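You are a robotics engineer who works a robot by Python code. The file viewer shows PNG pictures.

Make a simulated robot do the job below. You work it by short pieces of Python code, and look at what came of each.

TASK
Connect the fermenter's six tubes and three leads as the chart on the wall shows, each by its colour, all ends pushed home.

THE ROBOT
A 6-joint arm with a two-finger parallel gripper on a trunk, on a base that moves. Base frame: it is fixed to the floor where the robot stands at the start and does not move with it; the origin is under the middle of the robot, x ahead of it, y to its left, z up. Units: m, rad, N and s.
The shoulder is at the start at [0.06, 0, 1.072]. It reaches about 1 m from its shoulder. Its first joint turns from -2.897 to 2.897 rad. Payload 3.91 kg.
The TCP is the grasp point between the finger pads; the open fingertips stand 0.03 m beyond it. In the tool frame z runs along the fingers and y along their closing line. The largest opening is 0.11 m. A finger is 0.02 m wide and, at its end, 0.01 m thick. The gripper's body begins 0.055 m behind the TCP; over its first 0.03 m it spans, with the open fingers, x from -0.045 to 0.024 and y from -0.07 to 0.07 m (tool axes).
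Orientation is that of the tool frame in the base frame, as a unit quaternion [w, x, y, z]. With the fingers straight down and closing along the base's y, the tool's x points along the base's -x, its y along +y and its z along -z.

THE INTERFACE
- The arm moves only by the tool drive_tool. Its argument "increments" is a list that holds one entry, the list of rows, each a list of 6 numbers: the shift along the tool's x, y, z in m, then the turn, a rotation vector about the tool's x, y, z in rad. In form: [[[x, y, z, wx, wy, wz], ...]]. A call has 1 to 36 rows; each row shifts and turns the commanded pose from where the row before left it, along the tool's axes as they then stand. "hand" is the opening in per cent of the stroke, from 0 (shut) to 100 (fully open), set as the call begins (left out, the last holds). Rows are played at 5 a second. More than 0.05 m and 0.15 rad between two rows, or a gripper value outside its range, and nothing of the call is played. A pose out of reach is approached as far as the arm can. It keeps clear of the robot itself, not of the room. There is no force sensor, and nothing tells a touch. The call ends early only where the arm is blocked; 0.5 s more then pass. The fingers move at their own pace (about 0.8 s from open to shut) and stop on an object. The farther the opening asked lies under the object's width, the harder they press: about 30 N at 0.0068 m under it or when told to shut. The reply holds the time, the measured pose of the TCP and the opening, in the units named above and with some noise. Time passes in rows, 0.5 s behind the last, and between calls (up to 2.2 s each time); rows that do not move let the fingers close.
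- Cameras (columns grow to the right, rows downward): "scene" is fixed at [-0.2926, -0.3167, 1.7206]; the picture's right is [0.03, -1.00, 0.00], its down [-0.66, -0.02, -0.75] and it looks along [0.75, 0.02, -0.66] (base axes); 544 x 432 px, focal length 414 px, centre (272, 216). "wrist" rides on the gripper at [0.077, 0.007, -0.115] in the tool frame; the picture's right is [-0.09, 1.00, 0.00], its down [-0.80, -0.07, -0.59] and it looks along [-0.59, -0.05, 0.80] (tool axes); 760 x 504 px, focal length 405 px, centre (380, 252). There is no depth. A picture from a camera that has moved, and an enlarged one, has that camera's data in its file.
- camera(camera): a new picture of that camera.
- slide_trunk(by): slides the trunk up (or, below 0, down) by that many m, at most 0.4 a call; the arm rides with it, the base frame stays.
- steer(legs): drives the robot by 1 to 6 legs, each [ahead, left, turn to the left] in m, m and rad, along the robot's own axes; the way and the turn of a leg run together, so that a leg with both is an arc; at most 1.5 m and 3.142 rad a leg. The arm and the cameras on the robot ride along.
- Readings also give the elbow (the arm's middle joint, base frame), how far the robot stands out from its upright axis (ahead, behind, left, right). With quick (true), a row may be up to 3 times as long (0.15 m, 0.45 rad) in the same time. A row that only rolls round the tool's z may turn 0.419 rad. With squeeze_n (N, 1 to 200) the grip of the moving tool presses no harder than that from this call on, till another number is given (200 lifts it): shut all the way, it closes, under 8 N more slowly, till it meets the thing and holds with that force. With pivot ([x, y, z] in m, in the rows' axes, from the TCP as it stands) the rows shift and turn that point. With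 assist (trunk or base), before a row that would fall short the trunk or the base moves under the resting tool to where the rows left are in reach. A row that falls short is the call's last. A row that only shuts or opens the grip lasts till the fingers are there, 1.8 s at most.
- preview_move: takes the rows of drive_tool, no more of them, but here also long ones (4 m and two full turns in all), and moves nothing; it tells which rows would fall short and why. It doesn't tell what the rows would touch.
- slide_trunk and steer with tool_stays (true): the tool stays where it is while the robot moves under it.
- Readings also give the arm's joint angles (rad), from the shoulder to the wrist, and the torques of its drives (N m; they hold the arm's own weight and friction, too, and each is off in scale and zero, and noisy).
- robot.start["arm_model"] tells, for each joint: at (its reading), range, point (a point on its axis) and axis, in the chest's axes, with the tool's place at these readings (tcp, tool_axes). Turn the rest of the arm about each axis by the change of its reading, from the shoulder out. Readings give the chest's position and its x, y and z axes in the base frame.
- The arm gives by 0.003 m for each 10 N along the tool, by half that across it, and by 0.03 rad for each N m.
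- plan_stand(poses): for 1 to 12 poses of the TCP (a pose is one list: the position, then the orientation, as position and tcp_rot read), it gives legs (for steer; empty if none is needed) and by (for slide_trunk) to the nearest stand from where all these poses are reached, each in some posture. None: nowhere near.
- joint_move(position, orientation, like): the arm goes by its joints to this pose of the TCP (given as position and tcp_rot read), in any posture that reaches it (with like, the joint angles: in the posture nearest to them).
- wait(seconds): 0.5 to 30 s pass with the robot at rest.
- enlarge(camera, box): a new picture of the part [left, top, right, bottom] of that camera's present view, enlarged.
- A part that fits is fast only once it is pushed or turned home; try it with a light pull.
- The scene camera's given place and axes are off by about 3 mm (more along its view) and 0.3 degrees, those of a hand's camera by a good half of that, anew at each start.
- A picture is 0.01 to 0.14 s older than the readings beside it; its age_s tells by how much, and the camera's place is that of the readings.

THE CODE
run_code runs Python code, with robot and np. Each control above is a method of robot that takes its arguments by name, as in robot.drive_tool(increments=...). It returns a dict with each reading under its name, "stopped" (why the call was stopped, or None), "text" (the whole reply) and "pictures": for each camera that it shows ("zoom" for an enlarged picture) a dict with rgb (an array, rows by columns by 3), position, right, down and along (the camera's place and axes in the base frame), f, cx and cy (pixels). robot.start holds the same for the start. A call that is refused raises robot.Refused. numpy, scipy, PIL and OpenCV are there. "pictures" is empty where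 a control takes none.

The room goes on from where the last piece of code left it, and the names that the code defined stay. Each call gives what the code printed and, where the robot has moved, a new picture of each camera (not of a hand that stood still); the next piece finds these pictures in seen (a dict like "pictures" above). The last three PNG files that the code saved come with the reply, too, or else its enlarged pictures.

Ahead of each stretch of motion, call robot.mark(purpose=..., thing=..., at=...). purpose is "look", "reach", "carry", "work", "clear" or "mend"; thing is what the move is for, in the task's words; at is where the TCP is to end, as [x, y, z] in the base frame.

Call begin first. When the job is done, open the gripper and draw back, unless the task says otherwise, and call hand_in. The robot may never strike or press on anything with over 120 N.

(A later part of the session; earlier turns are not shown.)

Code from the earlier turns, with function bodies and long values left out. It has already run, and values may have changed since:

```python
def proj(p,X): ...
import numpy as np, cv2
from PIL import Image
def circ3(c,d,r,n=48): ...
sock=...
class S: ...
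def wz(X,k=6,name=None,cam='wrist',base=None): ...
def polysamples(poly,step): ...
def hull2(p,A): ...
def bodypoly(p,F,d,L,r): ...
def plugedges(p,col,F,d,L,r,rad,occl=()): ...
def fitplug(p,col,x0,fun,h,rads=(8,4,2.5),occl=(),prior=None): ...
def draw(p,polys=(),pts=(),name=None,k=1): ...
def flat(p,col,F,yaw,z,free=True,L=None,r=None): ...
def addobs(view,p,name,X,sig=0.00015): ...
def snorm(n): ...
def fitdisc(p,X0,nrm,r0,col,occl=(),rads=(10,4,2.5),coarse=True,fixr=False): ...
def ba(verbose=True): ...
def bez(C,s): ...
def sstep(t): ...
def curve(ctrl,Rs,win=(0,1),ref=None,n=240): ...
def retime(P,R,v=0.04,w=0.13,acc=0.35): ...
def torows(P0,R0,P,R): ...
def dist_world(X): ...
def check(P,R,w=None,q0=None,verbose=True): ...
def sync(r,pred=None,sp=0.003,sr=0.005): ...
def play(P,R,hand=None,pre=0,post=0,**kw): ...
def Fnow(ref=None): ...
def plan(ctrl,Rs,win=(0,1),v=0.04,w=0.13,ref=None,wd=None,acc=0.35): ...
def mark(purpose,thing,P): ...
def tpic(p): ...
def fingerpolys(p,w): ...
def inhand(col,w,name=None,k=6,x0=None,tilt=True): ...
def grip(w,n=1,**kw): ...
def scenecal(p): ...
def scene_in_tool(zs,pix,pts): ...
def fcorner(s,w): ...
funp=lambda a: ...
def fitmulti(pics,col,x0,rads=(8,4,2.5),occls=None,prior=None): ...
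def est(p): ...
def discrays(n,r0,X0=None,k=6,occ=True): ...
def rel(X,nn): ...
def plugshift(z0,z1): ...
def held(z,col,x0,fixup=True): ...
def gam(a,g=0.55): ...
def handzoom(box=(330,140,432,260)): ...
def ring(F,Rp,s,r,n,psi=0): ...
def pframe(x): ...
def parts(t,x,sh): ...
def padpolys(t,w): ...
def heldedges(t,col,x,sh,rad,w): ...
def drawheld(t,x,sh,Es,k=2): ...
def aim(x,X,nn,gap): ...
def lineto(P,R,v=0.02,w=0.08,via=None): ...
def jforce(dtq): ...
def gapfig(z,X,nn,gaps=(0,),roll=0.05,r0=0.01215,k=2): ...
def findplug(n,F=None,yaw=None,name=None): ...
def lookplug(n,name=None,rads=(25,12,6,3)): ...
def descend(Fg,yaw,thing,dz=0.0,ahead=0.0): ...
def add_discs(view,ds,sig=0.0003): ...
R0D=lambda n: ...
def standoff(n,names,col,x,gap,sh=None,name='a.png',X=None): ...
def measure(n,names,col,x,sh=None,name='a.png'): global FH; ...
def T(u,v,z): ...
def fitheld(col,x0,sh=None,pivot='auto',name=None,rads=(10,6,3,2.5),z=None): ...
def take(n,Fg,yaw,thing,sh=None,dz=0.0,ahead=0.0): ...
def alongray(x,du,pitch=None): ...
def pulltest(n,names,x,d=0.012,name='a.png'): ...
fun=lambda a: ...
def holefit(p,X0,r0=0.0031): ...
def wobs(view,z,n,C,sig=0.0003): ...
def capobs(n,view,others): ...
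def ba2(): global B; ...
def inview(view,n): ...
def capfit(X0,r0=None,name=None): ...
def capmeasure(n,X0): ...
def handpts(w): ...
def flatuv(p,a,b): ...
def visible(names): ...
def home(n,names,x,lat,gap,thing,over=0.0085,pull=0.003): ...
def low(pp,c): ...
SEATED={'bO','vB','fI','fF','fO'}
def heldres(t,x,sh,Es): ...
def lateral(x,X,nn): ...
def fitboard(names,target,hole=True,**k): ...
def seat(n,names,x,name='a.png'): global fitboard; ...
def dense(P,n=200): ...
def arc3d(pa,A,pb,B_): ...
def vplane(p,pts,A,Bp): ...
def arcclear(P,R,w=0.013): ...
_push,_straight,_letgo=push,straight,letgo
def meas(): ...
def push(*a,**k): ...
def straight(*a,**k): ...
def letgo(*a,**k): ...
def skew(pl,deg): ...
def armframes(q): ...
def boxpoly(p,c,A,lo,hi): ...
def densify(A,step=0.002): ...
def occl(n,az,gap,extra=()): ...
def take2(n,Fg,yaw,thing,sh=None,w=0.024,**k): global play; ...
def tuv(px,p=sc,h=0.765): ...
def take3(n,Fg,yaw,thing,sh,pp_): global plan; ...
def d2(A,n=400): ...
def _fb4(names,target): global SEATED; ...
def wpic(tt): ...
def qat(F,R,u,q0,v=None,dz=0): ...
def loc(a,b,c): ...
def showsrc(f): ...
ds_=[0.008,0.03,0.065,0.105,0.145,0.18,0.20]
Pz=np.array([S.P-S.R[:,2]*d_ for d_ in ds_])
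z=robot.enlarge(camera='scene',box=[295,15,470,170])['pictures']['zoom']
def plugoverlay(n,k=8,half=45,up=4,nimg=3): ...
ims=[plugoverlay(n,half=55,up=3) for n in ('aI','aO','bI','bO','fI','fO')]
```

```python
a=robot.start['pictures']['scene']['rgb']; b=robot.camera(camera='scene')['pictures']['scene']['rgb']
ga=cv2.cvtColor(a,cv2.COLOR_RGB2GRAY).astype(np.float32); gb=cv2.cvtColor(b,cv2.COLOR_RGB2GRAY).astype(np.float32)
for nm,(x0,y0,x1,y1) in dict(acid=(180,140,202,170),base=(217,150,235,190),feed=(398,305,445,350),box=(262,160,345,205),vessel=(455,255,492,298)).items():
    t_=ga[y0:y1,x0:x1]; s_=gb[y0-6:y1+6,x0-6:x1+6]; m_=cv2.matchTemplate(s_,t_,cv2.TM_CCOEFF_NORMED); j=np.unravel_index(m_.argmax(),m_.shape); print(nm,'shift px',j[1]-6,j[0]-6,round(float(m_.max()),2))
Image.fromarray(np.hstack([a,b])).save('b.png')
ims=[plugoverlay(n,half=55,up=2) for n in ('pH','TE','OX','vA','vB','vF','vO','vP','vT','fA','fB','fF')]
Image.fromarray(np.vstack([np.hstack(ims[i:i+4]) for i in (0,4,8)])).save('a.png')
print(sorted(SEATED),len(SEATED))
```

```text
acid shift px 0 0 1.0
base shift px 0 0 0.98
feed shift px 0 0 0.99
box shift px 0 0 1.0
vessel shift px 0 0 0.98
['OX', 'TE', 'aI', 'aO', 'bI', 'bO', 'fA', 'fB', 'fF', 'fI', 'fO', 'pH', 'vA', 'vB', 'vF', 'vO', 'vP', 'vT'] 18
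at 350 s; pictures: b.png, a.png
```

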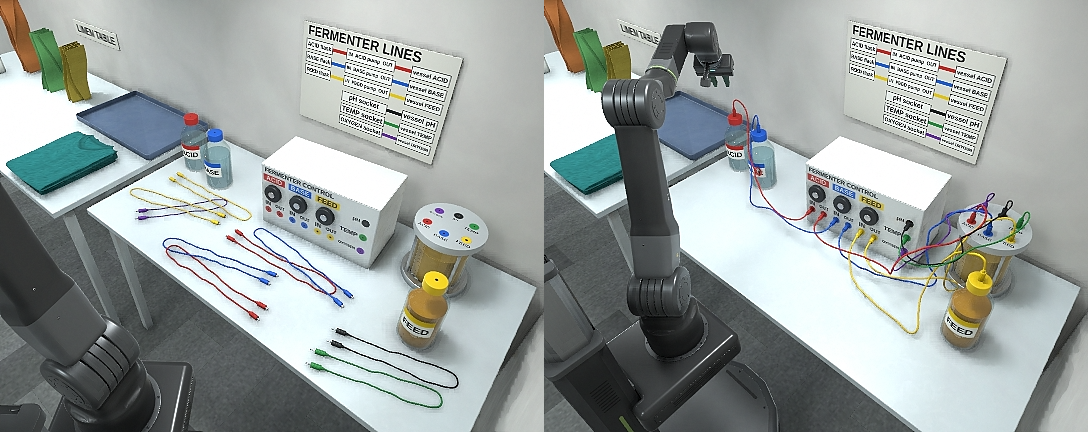

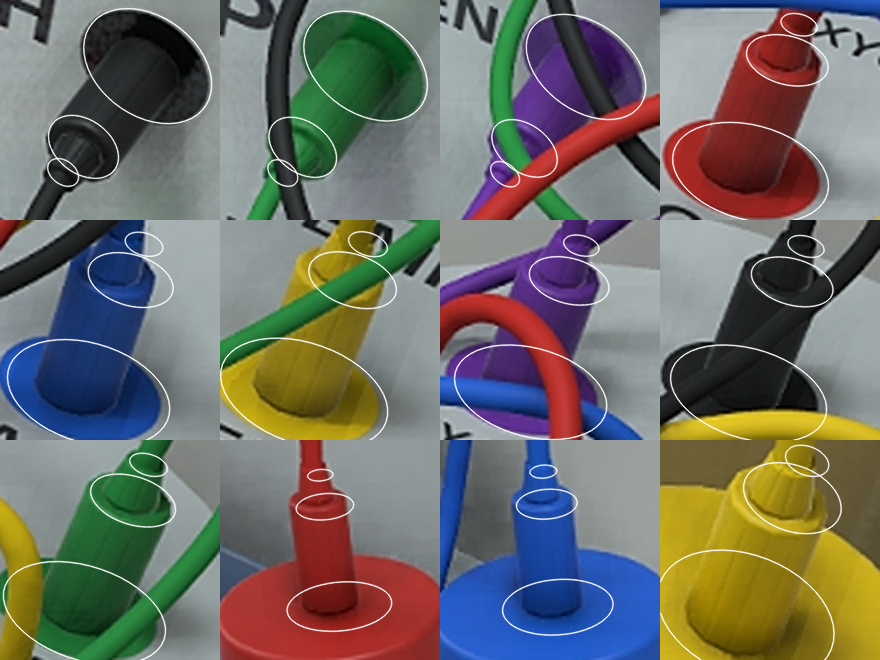

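Request:
hand_in()

```text
Handed in.
```

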